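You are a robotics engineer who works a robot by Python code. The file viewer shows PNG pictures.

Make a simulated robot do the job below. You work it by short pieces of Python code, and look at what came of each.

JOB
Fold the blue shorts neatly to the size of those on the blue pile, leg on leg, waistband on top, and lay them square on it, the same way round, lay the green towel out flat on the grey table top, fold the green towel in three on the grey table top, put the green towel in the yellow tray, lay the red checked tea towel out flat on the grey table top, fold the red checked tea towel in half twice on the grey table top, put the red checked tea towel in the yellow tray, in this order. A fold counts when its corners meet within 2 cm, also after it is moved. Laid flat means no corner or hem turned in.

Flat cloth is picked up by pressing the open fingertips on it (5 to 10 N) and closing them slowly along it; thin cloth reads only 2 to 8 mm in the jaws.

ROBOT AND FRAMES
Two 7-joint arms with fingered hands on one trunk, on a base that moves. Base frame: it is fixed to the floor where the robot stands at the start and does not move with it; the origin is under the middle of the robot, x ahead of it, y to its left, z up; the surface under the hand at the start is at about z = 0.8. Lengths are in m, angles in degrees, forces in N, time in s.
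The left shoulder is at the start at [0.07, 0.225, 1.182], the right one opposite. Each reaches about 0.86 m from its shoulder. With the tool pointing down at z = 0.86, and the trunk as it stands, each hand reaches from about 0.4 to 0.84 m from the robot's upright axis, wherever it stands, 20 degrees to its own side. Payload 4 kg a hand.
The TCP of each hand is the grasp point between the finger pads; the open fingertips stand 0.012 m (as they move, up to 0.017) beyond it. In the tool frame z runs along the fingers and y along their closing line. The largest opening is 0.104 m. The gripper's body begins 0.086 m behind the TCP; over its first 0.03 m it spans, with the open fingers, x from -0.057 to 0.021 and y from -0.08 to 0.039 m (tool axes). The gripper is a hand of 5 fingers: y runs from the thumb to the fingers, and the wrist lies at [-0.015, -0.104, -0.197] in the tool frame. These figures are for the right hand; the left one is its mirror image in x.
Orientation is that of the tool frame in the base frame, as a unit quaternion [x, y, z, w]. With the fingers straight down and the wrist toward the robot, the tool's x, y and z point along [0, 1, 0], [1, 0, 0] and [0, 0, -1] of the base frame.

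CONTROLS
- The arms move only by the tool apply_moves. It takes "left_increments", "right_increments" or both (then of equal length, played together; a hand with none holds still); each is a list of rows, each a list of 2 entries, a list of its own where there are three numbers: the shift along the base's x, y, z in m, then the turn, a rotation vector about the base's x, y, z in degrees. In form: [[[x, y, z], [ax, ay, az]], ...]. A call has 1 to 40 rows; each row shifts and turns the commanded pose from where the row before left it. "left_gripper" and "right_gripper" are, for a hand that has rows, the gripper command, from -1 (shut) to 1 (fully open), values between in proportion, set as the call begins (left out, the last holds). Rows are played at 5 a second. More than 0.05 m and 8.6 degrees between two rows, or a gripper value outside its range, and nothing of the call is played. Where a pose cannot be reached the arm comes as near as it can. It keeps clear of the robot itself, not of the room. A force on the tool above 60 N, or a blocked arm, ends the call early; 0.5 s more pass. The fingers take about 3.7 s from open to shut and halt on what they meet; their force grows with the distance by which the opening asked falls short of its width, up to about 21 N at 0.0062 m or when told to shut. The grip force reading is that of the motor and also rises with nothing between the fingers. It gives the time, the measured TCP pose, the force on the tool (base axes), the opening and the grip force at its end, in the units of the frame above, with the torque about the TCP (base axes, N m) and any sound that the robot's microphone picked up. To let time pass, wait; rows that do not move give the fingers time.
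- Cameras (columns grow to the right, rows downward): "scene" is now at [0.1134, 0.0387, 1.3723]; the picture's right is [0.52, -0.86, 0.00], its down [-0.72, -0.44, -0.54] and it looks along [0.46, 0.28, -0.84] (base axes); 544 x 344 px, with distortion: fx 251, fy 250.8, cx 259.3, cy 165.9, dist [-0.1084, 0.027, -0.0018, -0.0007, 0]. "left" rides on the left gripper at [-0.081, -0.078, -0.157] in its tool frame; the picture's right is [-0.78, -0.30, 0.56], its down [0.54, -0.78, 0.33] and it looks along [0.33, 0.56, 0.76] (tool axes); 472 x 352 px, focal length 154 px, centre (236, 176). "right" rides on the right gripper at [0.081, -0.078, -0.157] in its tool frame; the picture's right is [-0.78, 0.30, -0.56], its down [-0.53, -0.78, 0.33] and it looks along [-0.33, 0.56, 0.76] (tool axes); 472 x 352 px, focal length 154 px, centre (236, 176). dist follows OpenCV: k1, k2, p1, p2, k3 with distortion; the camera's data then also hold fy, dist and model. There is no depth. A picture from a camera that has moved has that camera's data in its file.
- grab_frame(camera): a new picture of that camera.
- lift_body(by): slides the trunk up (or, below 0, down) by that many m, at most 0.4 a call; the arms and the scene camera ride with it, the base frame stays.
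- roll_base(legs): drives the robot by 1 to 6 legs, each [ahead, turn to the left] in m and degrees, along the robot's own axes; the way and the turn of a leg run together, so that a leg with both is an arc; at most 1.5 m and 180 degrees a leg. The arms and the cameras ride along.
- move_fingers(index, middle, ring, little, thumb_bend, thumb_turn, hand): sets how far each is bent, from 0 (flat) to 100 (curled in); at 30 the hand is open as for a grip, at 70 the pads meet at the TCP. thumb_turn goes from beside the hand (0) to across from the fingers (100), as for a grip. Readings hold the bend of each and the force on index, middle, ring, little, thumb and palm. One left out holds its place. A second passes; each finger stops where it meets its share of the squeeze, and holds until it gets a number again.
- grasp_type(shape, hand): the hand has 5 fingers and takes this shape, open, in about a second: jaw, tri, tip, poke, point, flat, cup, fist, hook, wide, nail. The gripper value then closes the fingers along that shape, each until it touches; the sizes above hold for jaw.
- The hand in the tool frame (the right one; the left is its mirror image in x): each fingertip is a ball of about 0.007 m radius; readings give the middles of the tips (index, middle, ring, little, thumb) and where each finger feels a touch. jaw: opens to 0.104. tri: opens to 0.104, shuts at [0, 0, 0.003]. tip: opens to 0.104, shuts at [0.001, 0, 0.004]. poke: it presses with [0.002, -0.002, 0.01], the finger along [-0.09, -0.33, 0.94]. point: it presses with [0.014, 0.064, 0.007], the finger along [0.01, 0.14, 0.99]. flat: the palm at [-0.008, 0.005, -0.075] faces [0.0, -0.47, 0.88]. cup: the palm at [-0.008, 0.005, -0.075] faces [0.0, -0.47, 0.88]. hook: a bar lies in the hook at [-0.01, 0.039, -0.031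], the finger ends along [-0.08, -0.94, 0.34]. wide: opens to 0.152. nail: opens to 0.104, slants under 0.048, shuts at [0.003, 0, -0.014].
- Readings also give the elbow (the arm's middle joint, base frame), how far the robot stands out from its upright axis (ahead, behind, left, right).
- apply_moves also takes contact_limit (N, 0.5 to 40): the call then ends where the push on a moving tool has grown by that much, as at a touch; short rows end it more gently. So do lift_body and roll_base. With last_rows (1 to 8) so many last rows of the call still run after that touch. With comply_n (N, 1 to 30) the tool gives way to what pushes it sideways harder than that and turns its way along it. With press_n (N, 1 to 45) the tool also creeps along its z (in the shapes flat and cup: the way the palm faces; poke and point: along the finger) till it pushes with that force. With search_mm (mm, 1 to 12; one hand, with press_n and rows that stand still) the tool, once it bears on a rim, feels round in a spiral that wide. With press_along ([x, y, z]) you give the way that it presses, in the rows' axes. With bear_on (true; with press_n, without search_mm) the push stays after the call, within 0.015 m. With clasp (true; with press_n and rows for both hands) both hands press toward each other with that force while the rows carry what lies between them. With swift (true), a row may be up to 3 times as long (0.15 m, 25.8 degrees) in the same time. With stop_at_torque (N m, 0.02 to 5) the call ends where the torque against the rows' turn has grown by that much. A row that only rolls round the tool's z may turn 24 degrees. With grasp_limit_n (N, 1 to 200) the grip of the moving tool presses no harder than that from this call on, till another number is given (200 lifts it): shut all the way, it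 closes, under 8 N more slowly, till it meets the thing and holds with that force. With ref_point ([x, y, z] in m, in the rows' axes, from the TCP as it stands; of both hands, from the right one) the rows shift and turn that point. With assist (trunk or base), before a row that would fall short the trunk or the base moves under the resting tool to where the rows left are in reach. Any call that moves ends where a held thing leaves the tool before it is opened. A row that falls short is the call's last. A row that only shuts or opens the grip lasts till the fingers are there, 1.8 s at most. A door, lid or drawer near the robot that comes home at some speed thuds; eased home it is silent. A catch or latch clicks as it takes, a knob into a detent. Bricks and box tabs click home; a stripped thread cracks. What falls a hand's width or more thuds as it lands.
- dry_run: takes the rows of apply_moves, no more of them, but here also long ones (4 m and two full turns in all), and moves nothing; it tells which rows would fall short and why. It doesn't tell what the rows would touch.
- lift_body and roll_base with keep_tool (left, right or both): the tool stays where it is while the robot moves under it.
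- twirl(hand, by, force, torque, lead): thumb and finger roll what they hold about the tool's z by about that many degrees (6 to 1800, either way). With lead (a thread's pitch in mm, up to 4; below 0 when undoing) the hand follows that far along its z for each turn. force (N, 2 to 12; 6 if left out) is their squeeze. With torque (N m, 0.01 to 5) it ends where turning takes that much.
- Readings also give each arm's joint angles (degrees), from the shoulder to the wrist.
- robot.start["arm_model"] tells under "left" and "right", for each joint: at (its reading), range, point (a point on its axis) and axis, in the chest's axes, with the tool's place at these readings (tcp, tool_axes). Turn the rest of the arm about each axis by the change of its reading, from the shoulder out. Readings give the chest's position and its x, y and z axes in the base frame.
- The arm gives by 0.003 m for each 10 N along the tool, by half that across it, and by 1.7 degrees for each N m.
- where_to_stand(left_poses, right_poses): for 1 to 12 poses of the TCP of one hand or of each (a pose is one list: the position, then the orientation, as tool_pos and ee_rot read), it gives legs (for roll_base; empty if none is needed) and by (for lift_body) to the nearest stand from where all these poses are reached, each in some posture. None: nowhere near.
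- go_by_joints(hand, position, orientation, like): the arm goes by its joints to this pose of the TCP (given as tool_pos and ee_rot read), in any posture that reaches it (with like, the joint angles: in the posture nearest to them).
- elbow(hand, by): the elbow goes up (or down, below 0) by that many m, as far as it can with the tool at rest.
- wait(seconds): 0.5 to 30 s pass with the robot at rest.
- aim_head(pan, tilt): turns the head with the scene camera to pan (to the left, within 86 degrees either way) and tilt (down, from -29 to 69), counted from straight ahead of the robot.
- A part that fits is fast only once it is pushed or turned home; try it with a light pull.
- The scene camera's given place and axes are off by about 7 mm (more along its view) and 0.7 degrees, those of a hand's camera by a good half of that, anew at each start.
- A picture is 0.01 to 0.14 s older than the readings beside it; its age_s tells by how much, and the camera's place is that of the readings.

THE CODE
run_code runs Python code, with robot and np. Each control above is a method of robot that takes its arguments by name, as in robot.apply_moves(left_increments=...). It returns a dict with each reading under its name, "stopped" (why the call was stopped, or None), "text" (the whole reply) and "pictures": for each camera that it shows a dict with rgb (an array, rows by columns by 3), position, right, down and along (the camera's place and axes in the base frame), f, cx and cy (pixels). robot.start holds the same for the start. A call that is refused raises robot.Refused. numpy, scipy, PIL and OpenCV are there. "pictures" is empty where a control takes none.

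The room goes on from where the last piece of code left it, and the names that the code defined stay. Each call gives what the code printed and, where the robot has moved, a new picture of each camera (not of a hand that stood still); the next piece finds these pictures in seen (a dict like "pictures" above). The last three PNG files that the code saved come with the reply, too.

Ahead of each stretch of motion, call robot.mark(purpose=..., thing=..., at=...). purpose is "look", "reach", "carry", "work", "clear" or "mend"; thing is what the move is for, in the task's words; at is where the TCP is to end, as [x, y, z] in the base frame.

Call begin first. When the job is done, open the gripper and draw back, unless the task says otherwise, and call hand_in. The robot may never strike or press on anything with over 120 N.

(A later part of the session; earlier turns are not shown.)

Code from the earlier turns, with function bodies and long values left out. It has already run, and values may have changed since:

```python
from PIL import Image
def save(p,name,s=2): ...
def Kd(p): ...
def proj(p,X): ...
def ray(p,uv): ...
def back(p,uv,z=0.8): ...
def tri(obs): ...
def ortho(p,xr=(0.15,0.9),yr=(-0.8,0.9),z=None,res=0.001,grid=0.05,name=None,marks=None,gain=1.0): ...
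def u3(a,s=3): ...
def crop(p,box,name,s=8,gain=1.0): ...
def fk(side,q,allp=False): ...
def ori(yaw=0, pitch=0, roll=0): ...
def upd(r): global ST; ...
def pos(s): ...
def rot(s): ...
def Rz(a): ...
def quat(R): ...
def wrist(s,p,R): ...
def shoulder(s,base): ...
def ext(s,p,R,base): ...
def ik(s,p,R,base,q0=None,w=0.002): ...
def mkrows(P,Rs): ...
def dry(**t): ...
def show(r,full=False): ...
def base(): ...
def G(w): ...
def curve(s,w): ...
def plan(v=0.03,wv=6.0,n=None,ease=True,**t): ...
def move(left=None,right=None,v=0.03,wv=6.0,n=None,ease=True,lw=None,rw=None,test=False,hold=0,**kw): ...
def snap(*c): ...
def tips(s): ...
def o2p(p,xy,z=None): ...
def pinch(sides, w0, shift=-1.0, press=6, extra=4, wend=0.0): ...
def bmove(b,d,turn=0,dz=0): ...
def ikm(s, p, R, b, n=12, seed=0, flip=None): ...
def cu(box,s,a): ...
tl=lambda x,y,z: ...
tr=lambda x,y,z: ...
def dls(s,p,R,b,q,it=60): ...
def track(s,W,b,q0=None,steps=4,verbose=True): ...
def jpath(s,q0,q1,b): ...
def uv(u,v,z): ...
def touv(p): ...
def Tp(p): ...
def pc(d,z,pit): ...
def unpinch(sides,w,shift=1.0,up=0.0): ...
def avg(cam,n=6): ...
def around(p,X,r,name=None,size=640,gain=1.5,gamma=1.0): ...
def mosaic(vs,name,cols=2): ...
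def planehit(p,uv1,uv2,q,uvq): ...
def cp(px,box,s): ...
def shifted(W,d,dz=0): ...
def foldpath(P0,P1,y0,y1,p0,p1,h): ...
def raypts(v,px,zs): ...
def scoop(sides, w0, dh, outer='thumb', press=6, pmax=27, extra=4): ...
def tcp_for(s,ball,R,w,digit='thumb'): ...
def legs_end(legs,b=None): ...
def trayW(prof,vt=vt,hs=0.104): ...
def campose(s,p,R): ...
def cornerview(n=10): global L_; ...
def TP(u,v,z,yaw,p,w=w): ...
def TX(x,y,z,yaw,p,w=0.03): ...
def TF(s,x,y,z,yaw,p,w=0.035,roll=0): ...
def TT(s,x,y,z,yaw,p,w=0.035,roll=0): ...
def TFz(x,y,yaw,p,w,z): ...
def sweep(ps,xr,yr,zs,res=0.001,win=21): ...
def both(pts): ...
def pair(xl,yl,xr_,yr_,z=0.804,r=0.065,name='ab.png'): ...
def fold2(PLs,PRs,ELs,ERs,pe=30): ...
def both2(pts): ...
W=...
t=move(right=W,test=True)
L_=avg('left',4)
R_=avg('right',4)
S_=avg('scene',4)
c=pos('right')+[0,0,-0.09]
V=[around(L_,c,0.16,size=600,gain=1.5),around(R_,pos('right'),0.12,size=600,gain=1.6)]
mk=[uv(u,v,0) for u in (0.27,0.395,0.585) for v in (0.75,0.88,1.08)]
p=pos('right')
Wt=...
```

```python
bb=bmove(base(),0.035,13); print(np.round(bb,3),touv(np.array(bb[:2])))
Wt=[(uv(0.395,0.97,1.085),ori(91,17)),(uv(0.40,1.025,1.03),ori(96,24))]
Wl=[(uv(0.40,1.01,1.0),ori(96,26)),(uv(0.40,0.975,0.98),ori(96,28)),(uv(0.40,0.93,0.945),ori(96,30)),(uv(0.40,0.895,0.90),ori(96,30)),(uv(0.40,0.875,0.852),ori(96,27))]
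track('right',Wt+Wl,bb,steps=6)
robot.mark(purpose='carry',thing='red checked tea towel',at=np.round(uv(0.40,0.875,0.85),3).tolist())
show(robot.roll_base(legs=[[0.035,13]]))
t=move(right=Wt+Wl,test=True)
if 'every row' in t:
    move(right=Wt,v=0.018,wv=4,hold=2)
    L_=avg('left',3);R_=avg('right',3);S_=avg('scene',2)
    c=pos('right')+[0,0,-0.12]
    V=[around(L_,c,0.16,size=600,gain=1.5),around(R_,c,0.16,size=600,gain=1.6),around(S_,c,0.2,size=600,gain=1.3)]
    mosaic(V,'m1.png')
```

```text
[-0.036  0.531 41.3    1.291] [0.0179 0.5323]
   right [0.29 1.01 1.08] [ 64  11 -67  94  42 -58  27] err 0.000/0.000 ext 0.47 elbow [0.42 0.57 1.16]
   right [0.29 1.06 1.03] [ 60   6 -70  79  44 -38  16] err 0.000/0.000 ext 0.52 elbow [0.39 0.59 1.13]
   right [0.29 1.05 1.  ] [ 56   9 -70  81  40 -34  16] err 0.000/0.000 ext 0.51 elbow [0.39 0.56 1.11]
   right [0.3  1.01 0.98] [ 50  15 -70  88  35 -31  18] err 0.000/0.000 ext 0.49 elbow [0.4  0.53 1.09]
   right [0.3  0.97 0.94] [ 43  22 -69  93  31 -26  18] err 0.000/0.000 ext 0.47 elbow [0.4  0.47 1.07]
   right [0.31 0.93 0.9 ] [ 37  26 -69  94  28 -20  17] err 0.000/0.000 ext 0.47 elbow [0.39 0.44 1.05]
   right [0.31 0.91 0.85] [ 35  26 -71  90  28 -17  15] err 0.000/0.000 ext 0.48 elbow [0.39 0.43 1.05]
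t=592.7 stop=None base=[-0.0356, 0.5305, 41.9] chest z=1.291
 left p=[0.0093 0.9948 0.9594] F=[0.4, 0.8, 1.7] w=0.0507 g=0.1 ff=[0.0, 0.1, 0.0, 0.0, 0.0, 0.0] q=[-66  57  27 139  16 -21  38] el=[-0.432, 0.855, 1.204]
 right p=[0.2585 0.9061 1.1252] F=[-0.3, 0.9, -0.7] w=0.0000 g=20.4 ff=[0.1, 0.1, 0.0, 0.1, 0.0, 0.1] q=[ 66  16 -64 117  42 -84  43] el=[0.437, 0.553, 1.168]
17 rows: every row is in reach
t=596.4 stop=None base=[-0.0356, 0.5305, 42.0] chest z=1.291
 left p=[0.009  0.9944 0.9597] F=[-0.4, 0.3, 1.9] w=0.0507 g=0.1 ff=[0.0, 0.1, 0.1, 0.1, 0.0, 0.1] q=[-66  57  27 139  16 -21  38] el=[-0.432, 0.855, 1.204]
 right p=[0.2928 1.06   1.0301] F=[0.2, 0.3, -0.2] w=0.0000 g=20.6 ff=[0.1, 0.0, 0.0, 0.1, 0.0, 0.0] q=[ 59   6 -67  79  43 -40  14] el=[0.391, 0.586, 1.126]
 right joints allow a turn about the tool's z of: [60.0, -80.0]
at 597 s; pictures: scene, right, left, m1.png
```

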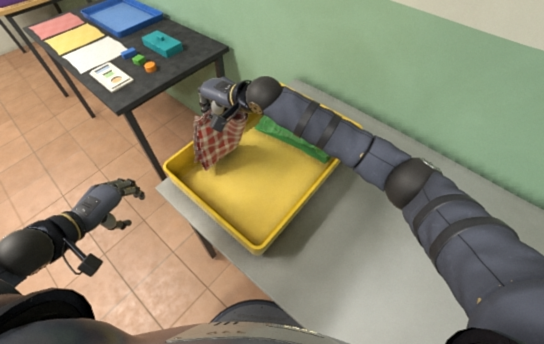

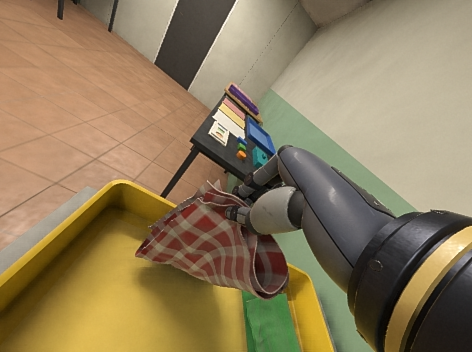

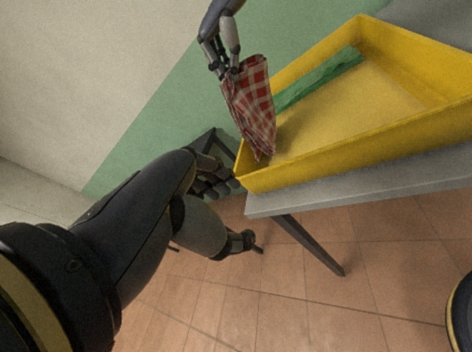

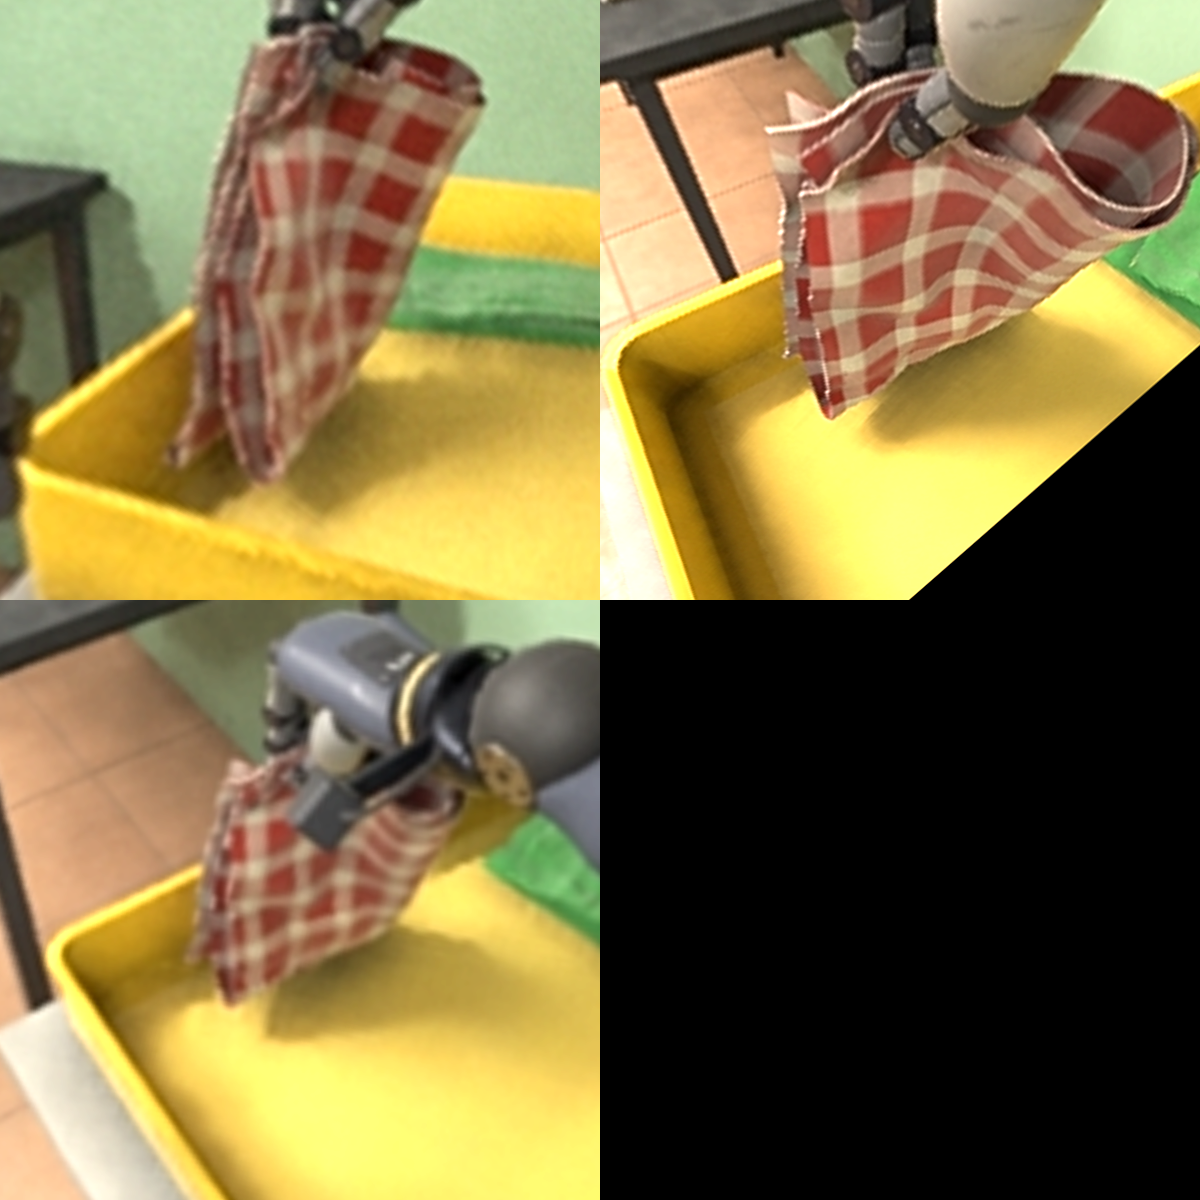

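```python
move(right=[(uv(0.40,1.012,1.002),ori(96,26)),(uv(0.40,0.975,0.982),ori(96,28)),(uv(0.40,0.925,0.942),ori(96,30))],v=0.013,wv=4)
L_=avg('left',3);R_=avg('right',3);S_=avg('scene',2)
c=np.array(uv(0.42,0.99,0.86))
V=[around(L_,c,0.16,size=600,gain=1.5),around(R_,c,0.16,size=600,gain=1.6),around(S_,c,0.2,size=600,gain=1.3)]
mosaic(V,'m1.png')
```

```text
t=599.7 stop=None base=[-0.0356, 0.5305, 42.0] chest z=1.291
 left p=[0.0091 0.9942 0.9598] F=[-0.4, 0.2, 1.7] w=0.0507 g=0.0 ff=[0.1, 0.1, 0.1, 0.1, 0.1, 0.0] q=[-66  57  27 139  16 -21  38] el=[-0.432, 0.855, 1.204]
 right p=[0.3041 0.9608 0.9423] F=[0.3, 0.2, -1.1] w=0.0000 g=20.6 ff=[0.0, 0.0, 0.0, 0.0, 0.1, 0.0] q=[ 41  22 -67  94  31 -26  16] el=[0.394, 0.468, 1.059]
 right joints allow a turn about the tool's z of: [50.0, -20.0]
at 600 s; pictures: scene, right, m1.png
```

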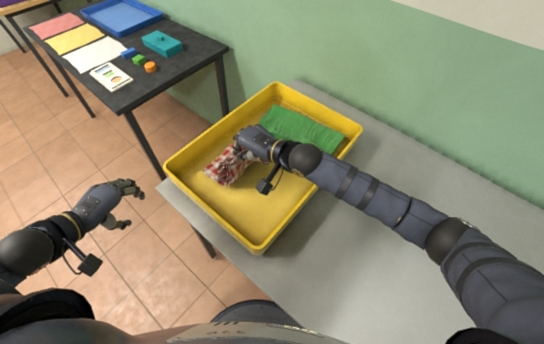

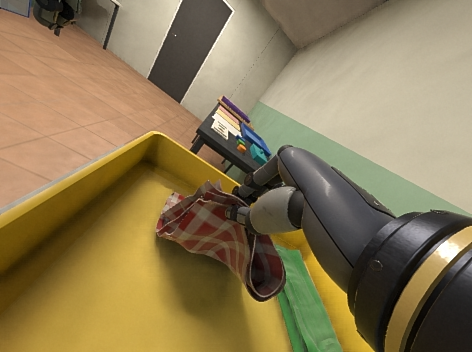

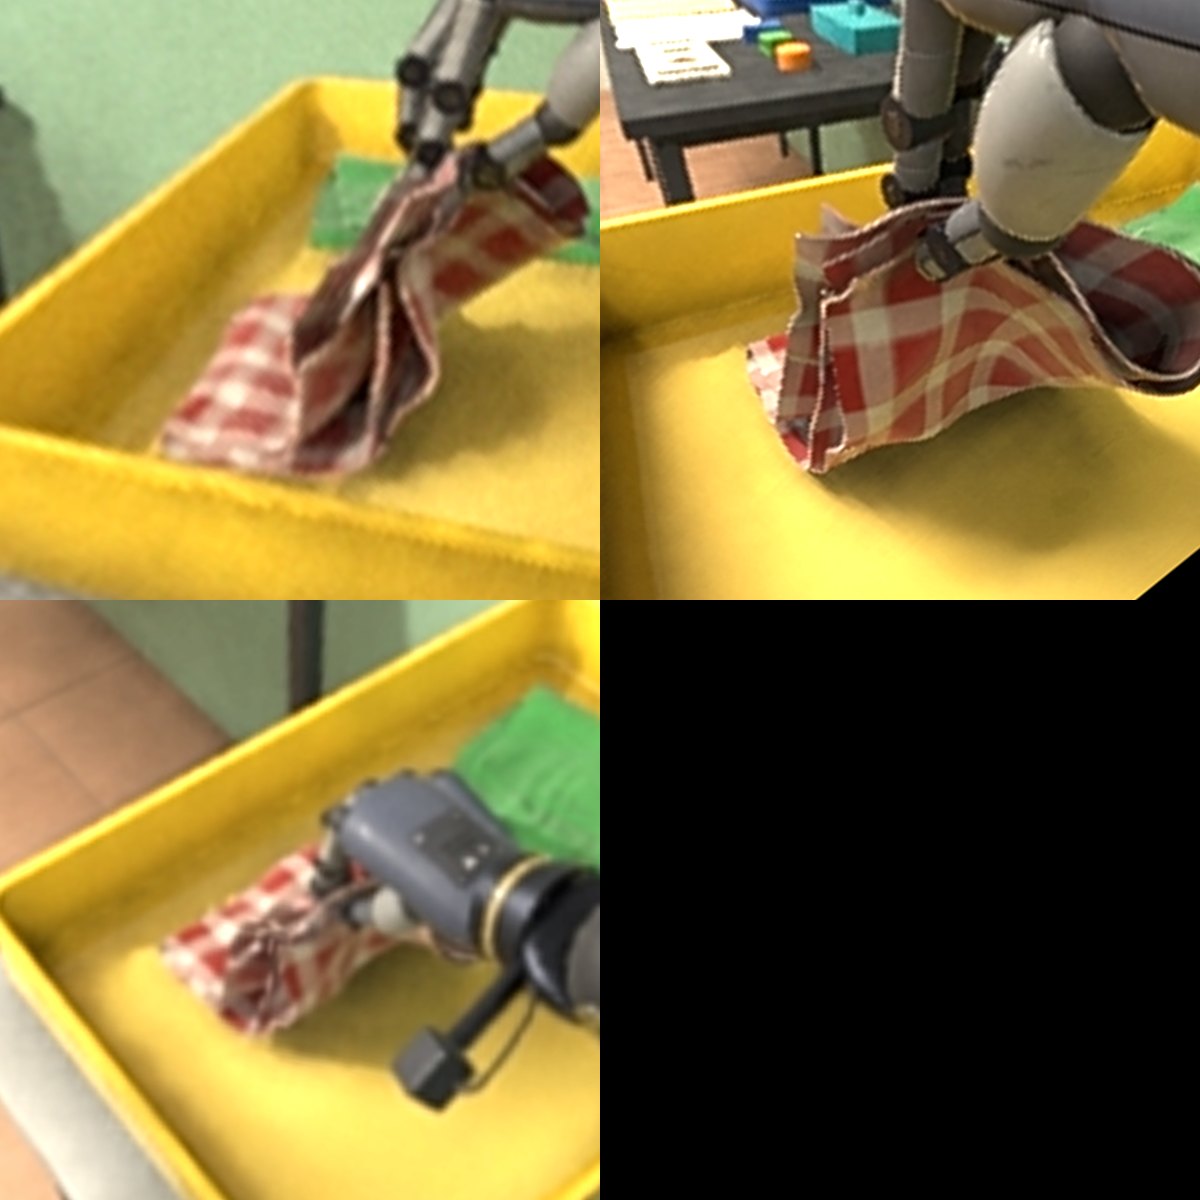

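```python
print(touv(back(V[2],[(163,347),(310,248)],0.812)).round(3))
W=[(uv(0.40,0.885,0.905),ori(96,31)),(uv(0.40,0.858,0.865),ori(96,31))]
# clearance of the hand's underside to the right rim (v 0.715..0.735, z 0.878)
for p,R in W+[(uv(0.40,0.855,0.848),ori(96,28))]:
    pts=np.array([[0,-0.05,-0.05],[0,-0.08,-0.086],[0,-0.08,-0.116],[-0.015,-0.104-0.035,-0.197+0.018]])
    X=np.array(p)+pts@R.T; print(np.c_[touv(X),X[:,2]].round(3).tolist())
t=move(right=W,test=True)
if 'every row' in t:
    move(right=W,v=0.013,wv=4)
    L_=avg('left',3);R_=avg('right',3);S_=avg('scene',2)
    c=np.array(uv(0.42,0.92,0.84))
    V=[around(L_,np.array(uv(0.42,0.85,0.86)),0.2,size=600,gain=1.5),around(R_,c,0.13,size=600,gain=1.7),around(S_,c,0.2,size=600,gain=1.3)]
    mosaic(V,'m1.png')
```

```text
[[0.343 1.046]
 [0.48  1.053]]
[[0.4, 0.817, 0.922], [0.4, 0.772, 0.938], [0.401, 0.757, 0.963], [0.416, 0.674, 0.987]]
[[0.4, 0.79, 0.882], [0.4, 0.745, 0.898], [0.401, 0.73, 0.923], [0.416, 0.647, 0.947]]
[[0.4, 0.788, 0.869], [0.4, 0.744, 0.886], [0.4, 0.73, 0.913], [0.416, 0.649, 0.941]]
6 rows: every row is in reach
t=602.4 stop=None base=[-0.0356, 0.5305, 42.0] chest z=1.291
 left p=[0.0091 0.9943 0.9597] F=[-0.4, 0.2, 1.7] w=0.0507 g=0.1 ff=[0.0, 0.1, 0.1, 0.0, 0.0, 0.0] q=[-66  57  27 139  16 -21  38] el=[-0.432, 0.855, 1.204]
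 right p=[0.3104 0.8946 0.8643] F=[0.9, -0.2, 0.2] w=0.0000 g=21.4 ff=[0.1, 0.0, 0.0, 0.1, 0.1, 0.0] q=[ 30  30 -67  94  27 -14  14] el=[0.382, 0.403, 1.04]
 right joints allow a turn about the tool's z of: [50.0, -280.0]
at 603 s; pictures: scene, right, m1.png
```

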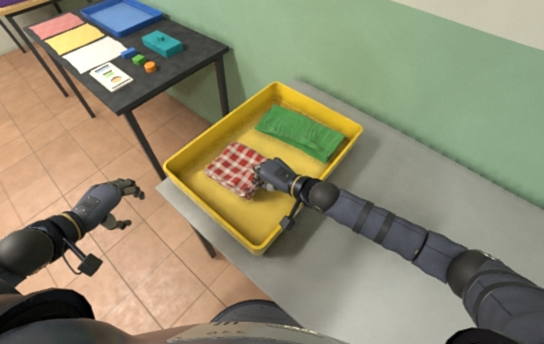

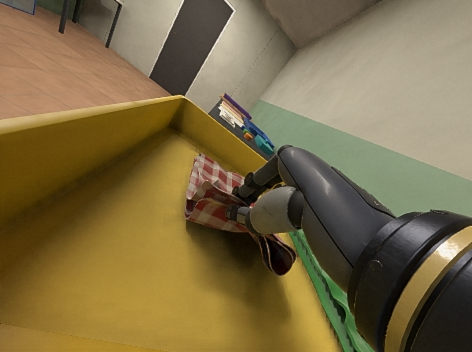

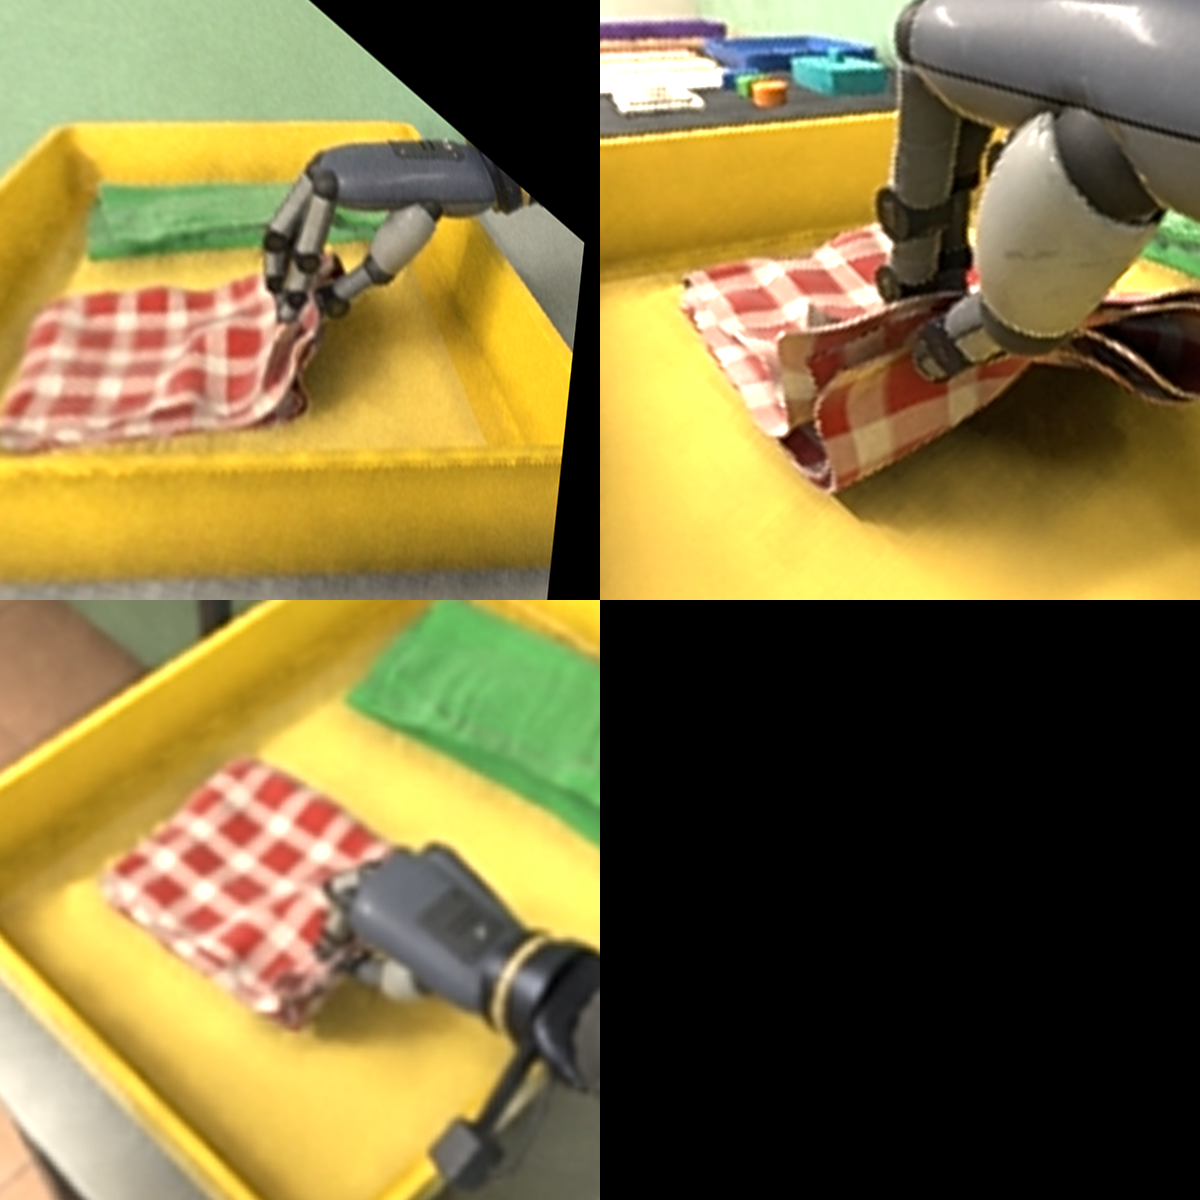

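```python
W=[(uv(0.40,0.847,0.843),ori(96,38))]
t=move(right=W,test=True)
if 'every row' in t:
    move(right=W,v=0.008,wv=2.5,contact_limit=10)
    robot.mark(purpose='clear',thing='red checked tea towel',at=np.round(uv(0.39,0.82,0.92),3).tolist())
    unpinch(['right'],0.04,shift=0.1,up=0.004)
    L_=avg('left',3);R_=avg('right',3);S_=avg('scene',2)
    c=np.array(uv(0.39,0.86,0.825))
    V=[around(L_,c,0.12,size=600,gain=1.5),around(R_,c,0.08,size=600,gain=1.8),around(S_,c,0.14,size=600,gain=1.3)]
    mosaic(V,'m1.png')
```

```text
4 rows: every row is in reach
t=604.5 stop=None base=[-0.0356, 0.5305, 42.0] chest z=1.291
 left p=[0.009  0.9943 0.9598] F=[-0.3, 0.1, 1.8] w=0.0507 g=0.0 ff=[0.1, 0.0, 0.1, 0.0, 0.1, 0.1] q=[-66  57  27 139  16 -21  38] el=[-0.432, 0.855, 1.204]
 right p=[0.3117 0.8835 0.8432] F=[0.8, -0.1, -0.7] w=0.0000 g=21.0 ff=[0.0, 0.0, 0.0, 0.1, 0.0, 0.0] q=[ 26  30 -67  89  25   0  12] el=[0.367, 0.387, 1.029]
 right joints allow a turn about the tool's z of: [50.0, -270.0]
t=606.9 stop=None base=[-0.0356, 0.5305, 42.0] chest z=1.291
 left p=[0.0091 0.9942 0.9598] F=[-0.3, 0.2, 1.8] w=0.0507 g=0.0 ff=[0.0, 0.0, 0.0, 0.0, 0.0, 0.1] q=[-66  57  27 139  16 -21  38] el=[-0.432, 0.855, 1.204]
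 right p=[0.3114 0.8855 0.847 ] F=[0.7, 0.1, -0.4] w=0.0406 g=0.1 ff=[0.0, 0.1, 0.0, 0.0, 0.0, 0.1] q=[ 26  30 -66  90  25  -1  12] el=[0.368, 0.388, 1.029]
 right joints allow a turn about the tool's z of: [50.0, -270.0]
at 607 s; pictures: scene, right, m1.png
```

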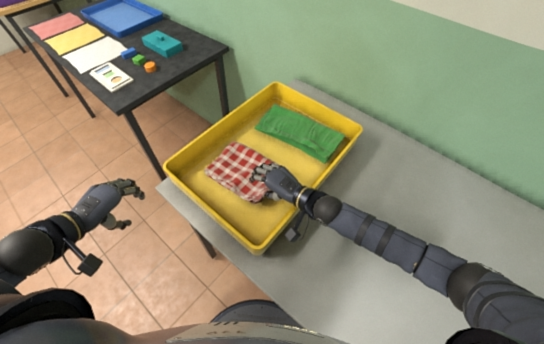

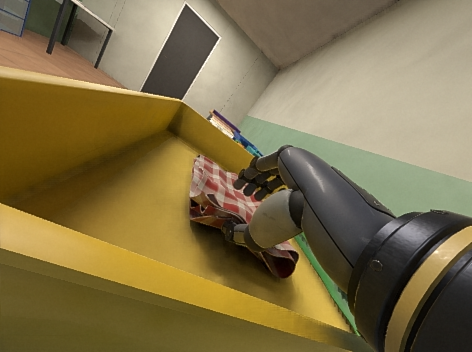

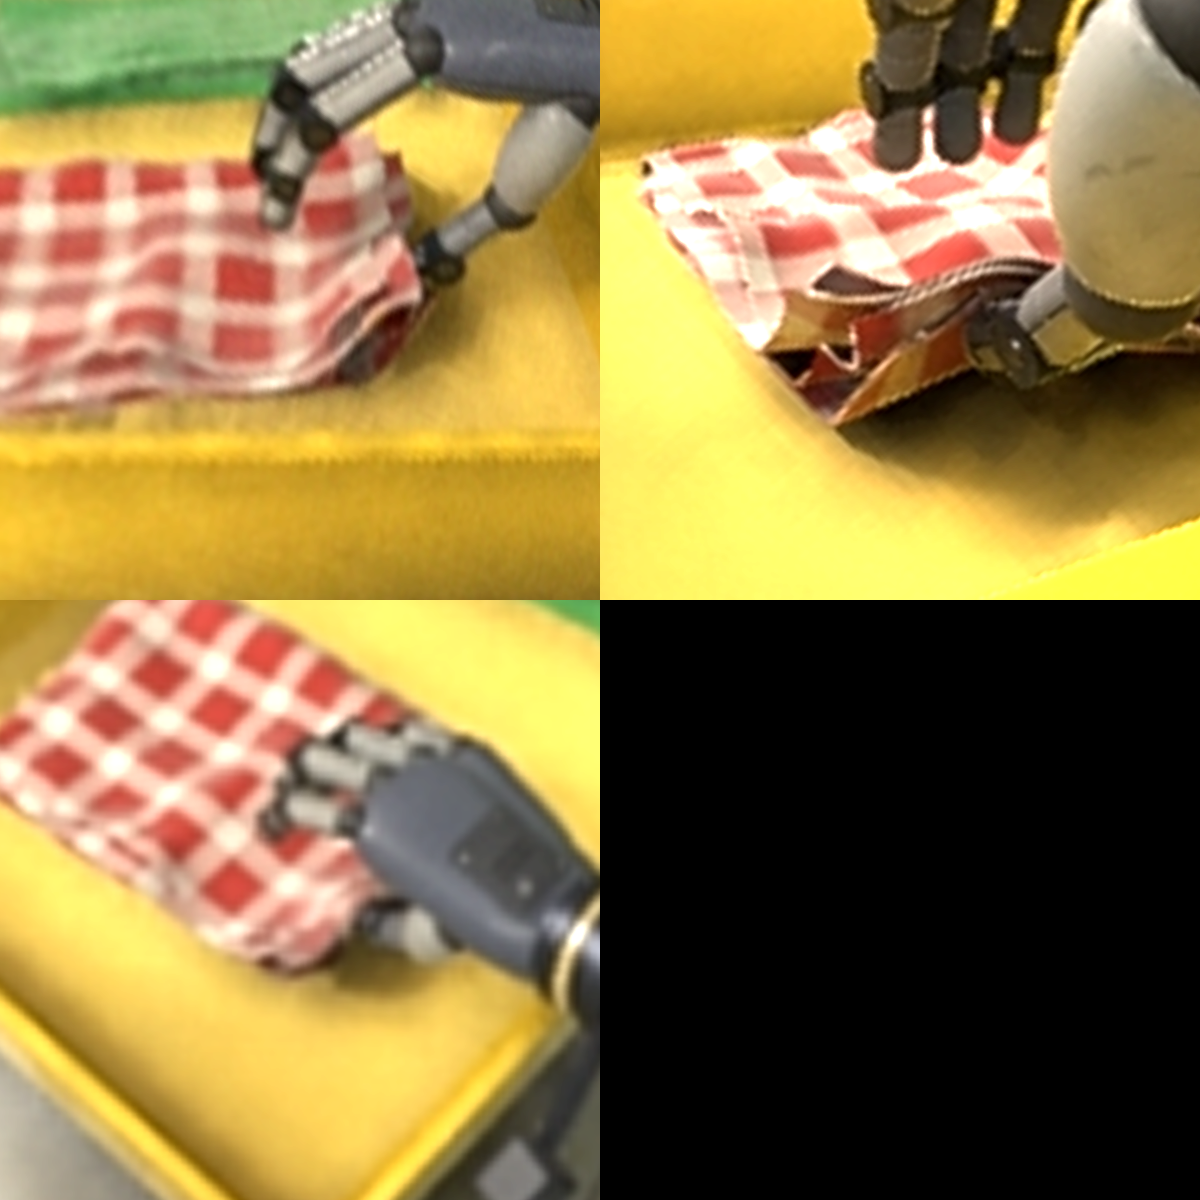

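```python
W=[(uv(0.40,0.835,0.846),ori(96,31)),(uv(0.40,0.824,0.85),ori(96,25)),(uv(0.395,0.828,0.90),ori(96,22))]
t=move(right=W,test=True)
if 'every row' in t:
    move(right=W,v=0.01,wv=3.5)
    L_=avg('left',6);R_=avg('right',6);S_=avg('scene',4)
    c=np.array(uv(0.36,0.85,0.815))
    V=[around(L_,c,0.07,size=600,gain=1.5),around(R_,c,0.055,size=600,gain=1.7),around(S_,c,0.07,size=600,gain=1.3),around(R_,np.array(uv(0.42,0.92,0.815)),0.14,size=600,gain=1.6)]
    mosaic(V,'m1.png')
```

```text
6 rows: every row is in reach
t=609.4 stop=None base=[-0.0356, 0.5305, 42.0] chest z=1.291
 left p=[0.009  0.9944 0.9597] F=[-0.2, 0.3, 1.5] w=0.0507 g=0.1 ff=[0.0, 0.0, 0.1, 0.0, 0.0, 0.1] q=[-66  57  27 139  16 -21  38] el=[-0.432, 0.855, 1.204]
 right p=[0.3091 0.8645 0.9004] F=[0.5, 0.3, -1.1] w=0.0406 g=0.1 ff=[0.0, 0.0, 0.0, 0.1, 0.0, 0.1] q=[ 35  35 -68 106  31 -31  17] el=[0.407, 0.393, 1.065]
 right joints allow a turn about the tool's z of: [90.0, -20.0]
at 609 s; pictures: scene, right, m1.png
```

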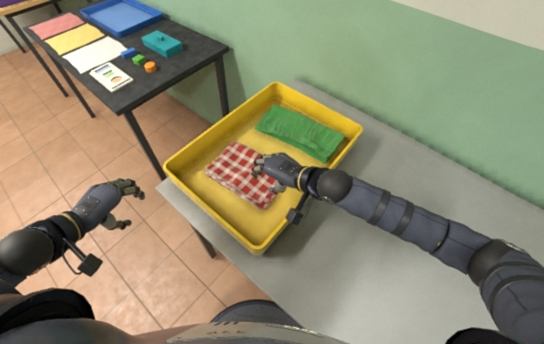

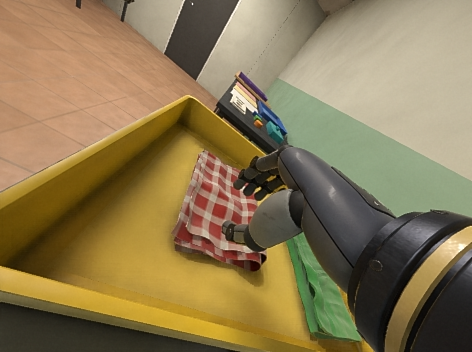

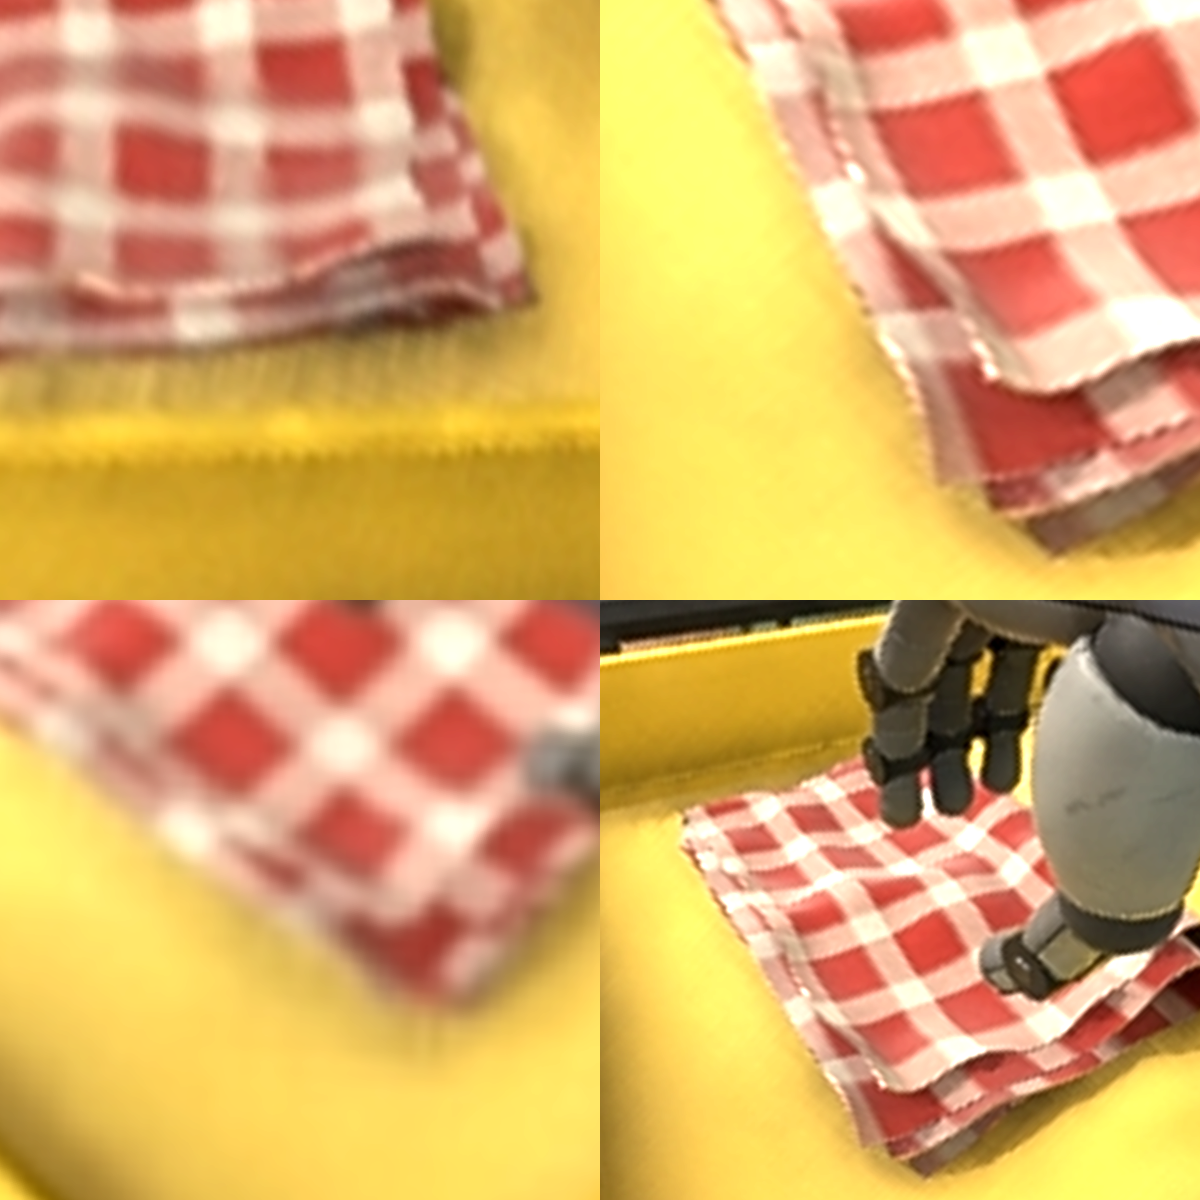

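```python
L_=avg('left',14);R_=avg('right',10);S_=avg('scene',10)
c=np.array(uv(0.355,0.835,0.818))
V=[around(L_,c,0.04,size=600,gain=1.4),around(R_,c,0.04,size=600,gain=1.45),around(S_,c,0.04,size=600,gain=1.2)]
mosaic(V,'m1.png')
for p in (L_,R_,S_): print(touv(p['position']).round(3),p['position'][2].round(3))
```

```text
[0.018 0.869] 1.08
[0.315 0.697] 1.016
[0.118 0.611] 1.485
at 609 s; pictures: m1.png
```

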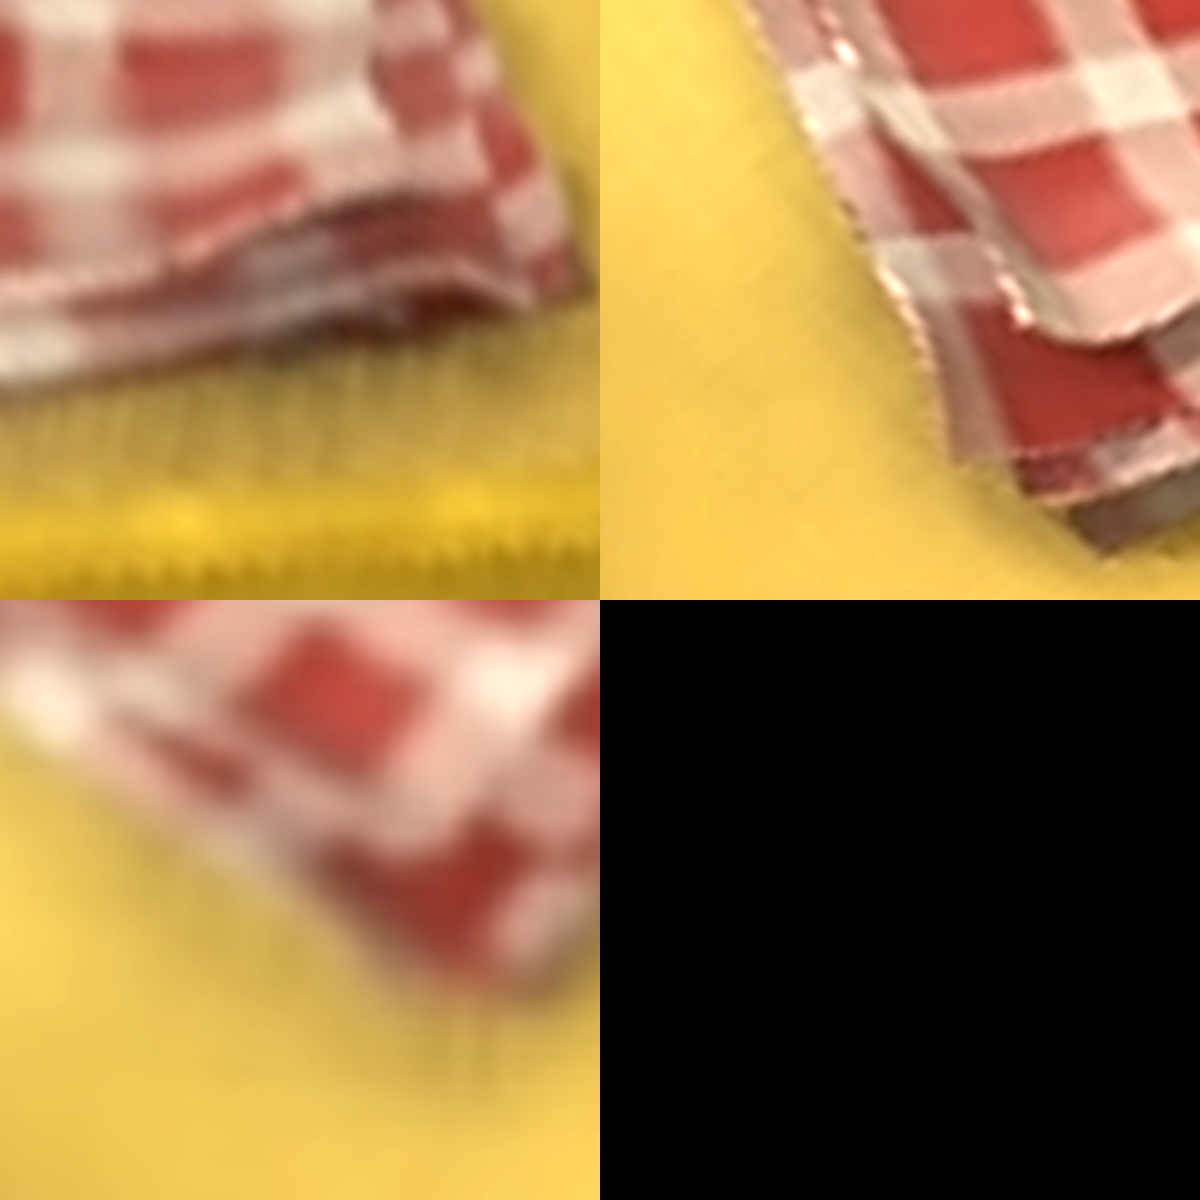

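```python
def U(X): X=np.asarray(X); return np.r_[touv(X),X[2]].round(4)
for nm,l,r in (('d',(438,188),(422,322)),('c',(530,303),(353,465)),('b',(592,292),(432,503))):
    X,e=tri([(V[0],l),(V[1],r)]); print(nm,U(X),np.round(e,4))
for z in (0.807,0.81,0.815):
    X=back(V[1],[(505,560)],z)[0]; print('a',U(X),proj(V[0],X).round())
```

```text
d [0.3649 0.8172 0.8299] [0.0022 0.0022]
c [0.3529 0.8063 0.8188] [0.0022 0.0022]
b [0.3599 0.798  0.8162] [0.0041 0.0041]
a [0.3711 0.7962 0.807 ] [[566. 275.]]
a [0.3703 0.7948 0.81  ] [[578. 261.]]
a [0.369  0.7924 0.815 ] [[598. 237.]]
at 609 s; pictures: none, as the robot has not moved
```

```python
c=np.array(uv(0.36,0.92,0.815))
Va=around(L_,c,0.13,size=1100,gain=1.4); Image.fromarray(Va['rgb'][300:750]).save('a1.png')
Vb=[around(R_,np.array(uv(0.36,0.99,0.815)),0.06,size=600,gain=1.5),around(S_,np.array(uv(0.42,0.92,0.815)),0.15,size=600,gain=1.25)]
mosaic(Vb,'m1.png')
ortho(S_,name='o2.png',xr=(0.18,0.5),yr=(0.78,1.14),z=0.82,res=0.0004,grid=0.02,gain=1.2)
```

```text
at 609 s; pictures: a1.png, m1.png, o2.png
```

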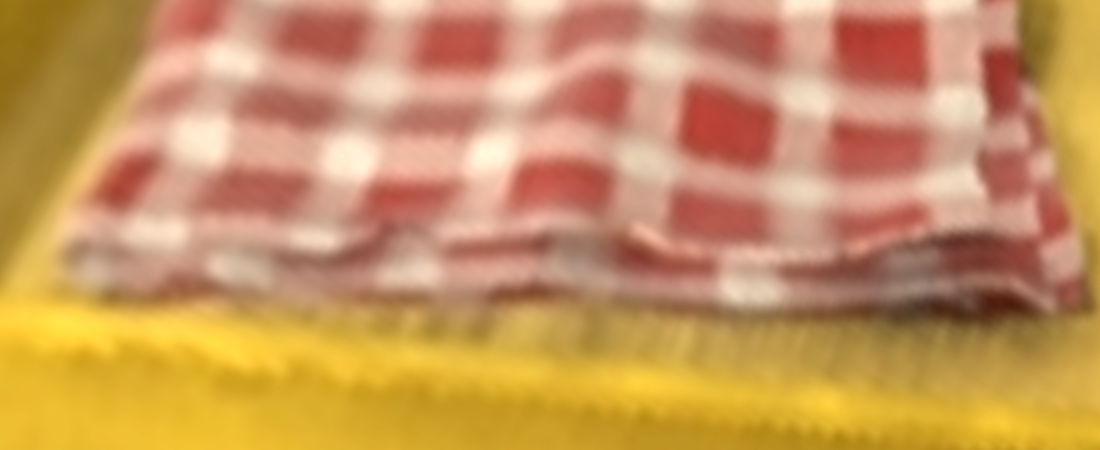

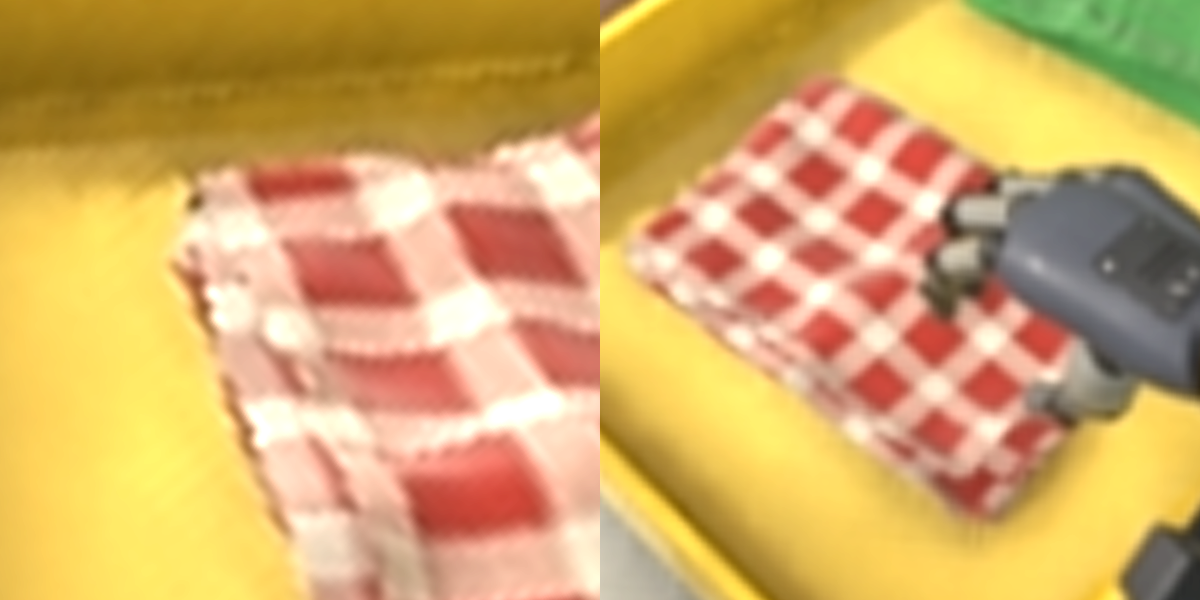

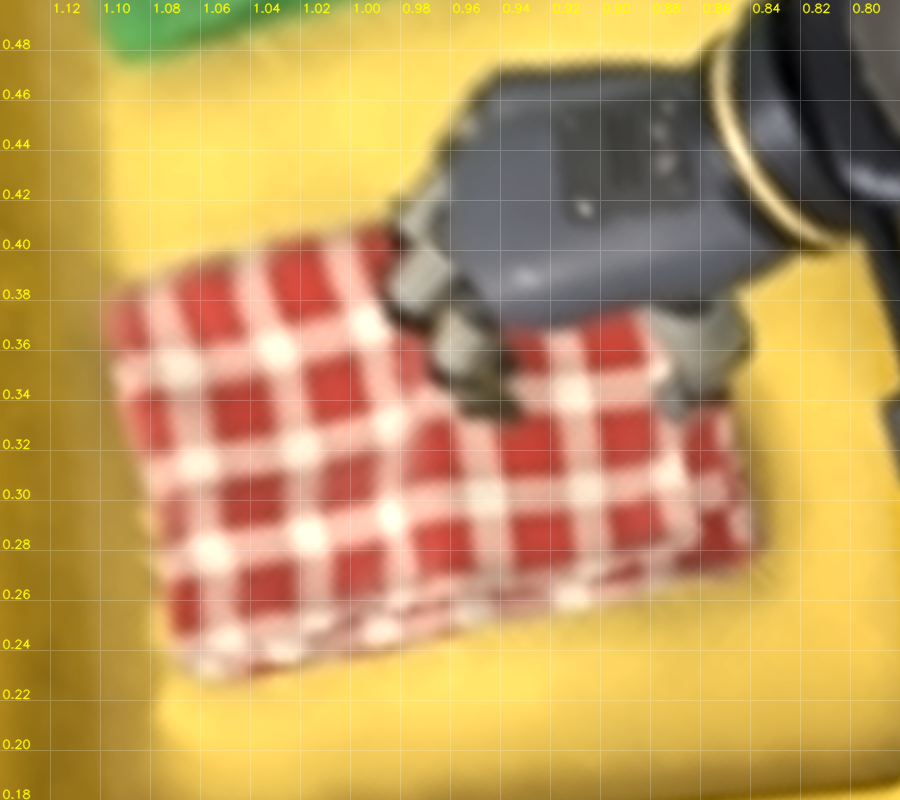

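```python
RA=R_; VA=V[1]
W=[(uv(0.375,0.828,0.892),ori(103,10)),(uv(0.36,0.825,0.868),ori(110,0))]
robot.mark(purpose='mend',thing='red checked tea towel',at=np.round(uv(0.358,0.82,0.818),3).tolist())
t=move(right=W,test=True)
if 'every row' in t:
    move(right=W,v=0.014,wv=5,rw=0.035)
    L_=avg('left',8);R_=avg('right',10);S_=avg('scene',4)
    c=np.array(uv(0.355,0.825,0.818))
    V=[around(L_,c,0.04,size=600,gain=1.4),around(R_,c,0.04,size=600,gain=1.5)]
    mosaic(V,'m1.png')
    ortho(R_,name='o.png',xr=(0.22,0.36),yr=(0.79,0.95),z=0.812,res=0.0002,grid=0.01,gain=1.4,marks=tips('right'))
    print(np.array([U(x) for x in tips('right')]), U(R_['position']))
```

```text
7 rows: every row is in reach
t=611.5 stop=None base=[-0.0356, 0.5305, 42.0] chest z=1.291
 left p=[0.009  0.9942 0.9597] F=[-0.2, 0.2, 1.6] w=0.0507 g=0.1 ff=[0.0, 0.1, 0.0, 0.0, 0.1, 0.0] q=[-66  57  27 139  16 -21  38] el=[-0.432, 0.855, 1.204]
 right p=[0.2736 0.8579 0.8681] F=[-0.9, 0.3, -0.7] w=0.0346 g=0.1 ff=[0.0, 0.0, 0.0, 0.0, 0.0, 0.0] q=[ 51  26 -82  98  52 -48   4] el=[0.43, 0.474, 1.102]
 right joints allow a turn about the tool's z of: [110.0, -170.0]
[[0.3479 0.8473 0.8639]
 [0.3646 0.8531 0.865 ]
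 [0.3804 0.8565 0.8682]
 [0.394  0.8628 0.8795]
 [0.3655 0.8011 0.865 ]] [0.2993 0.7285 1.0238]
at 611 s; pictures: scene, right, m1.png, o.png
```

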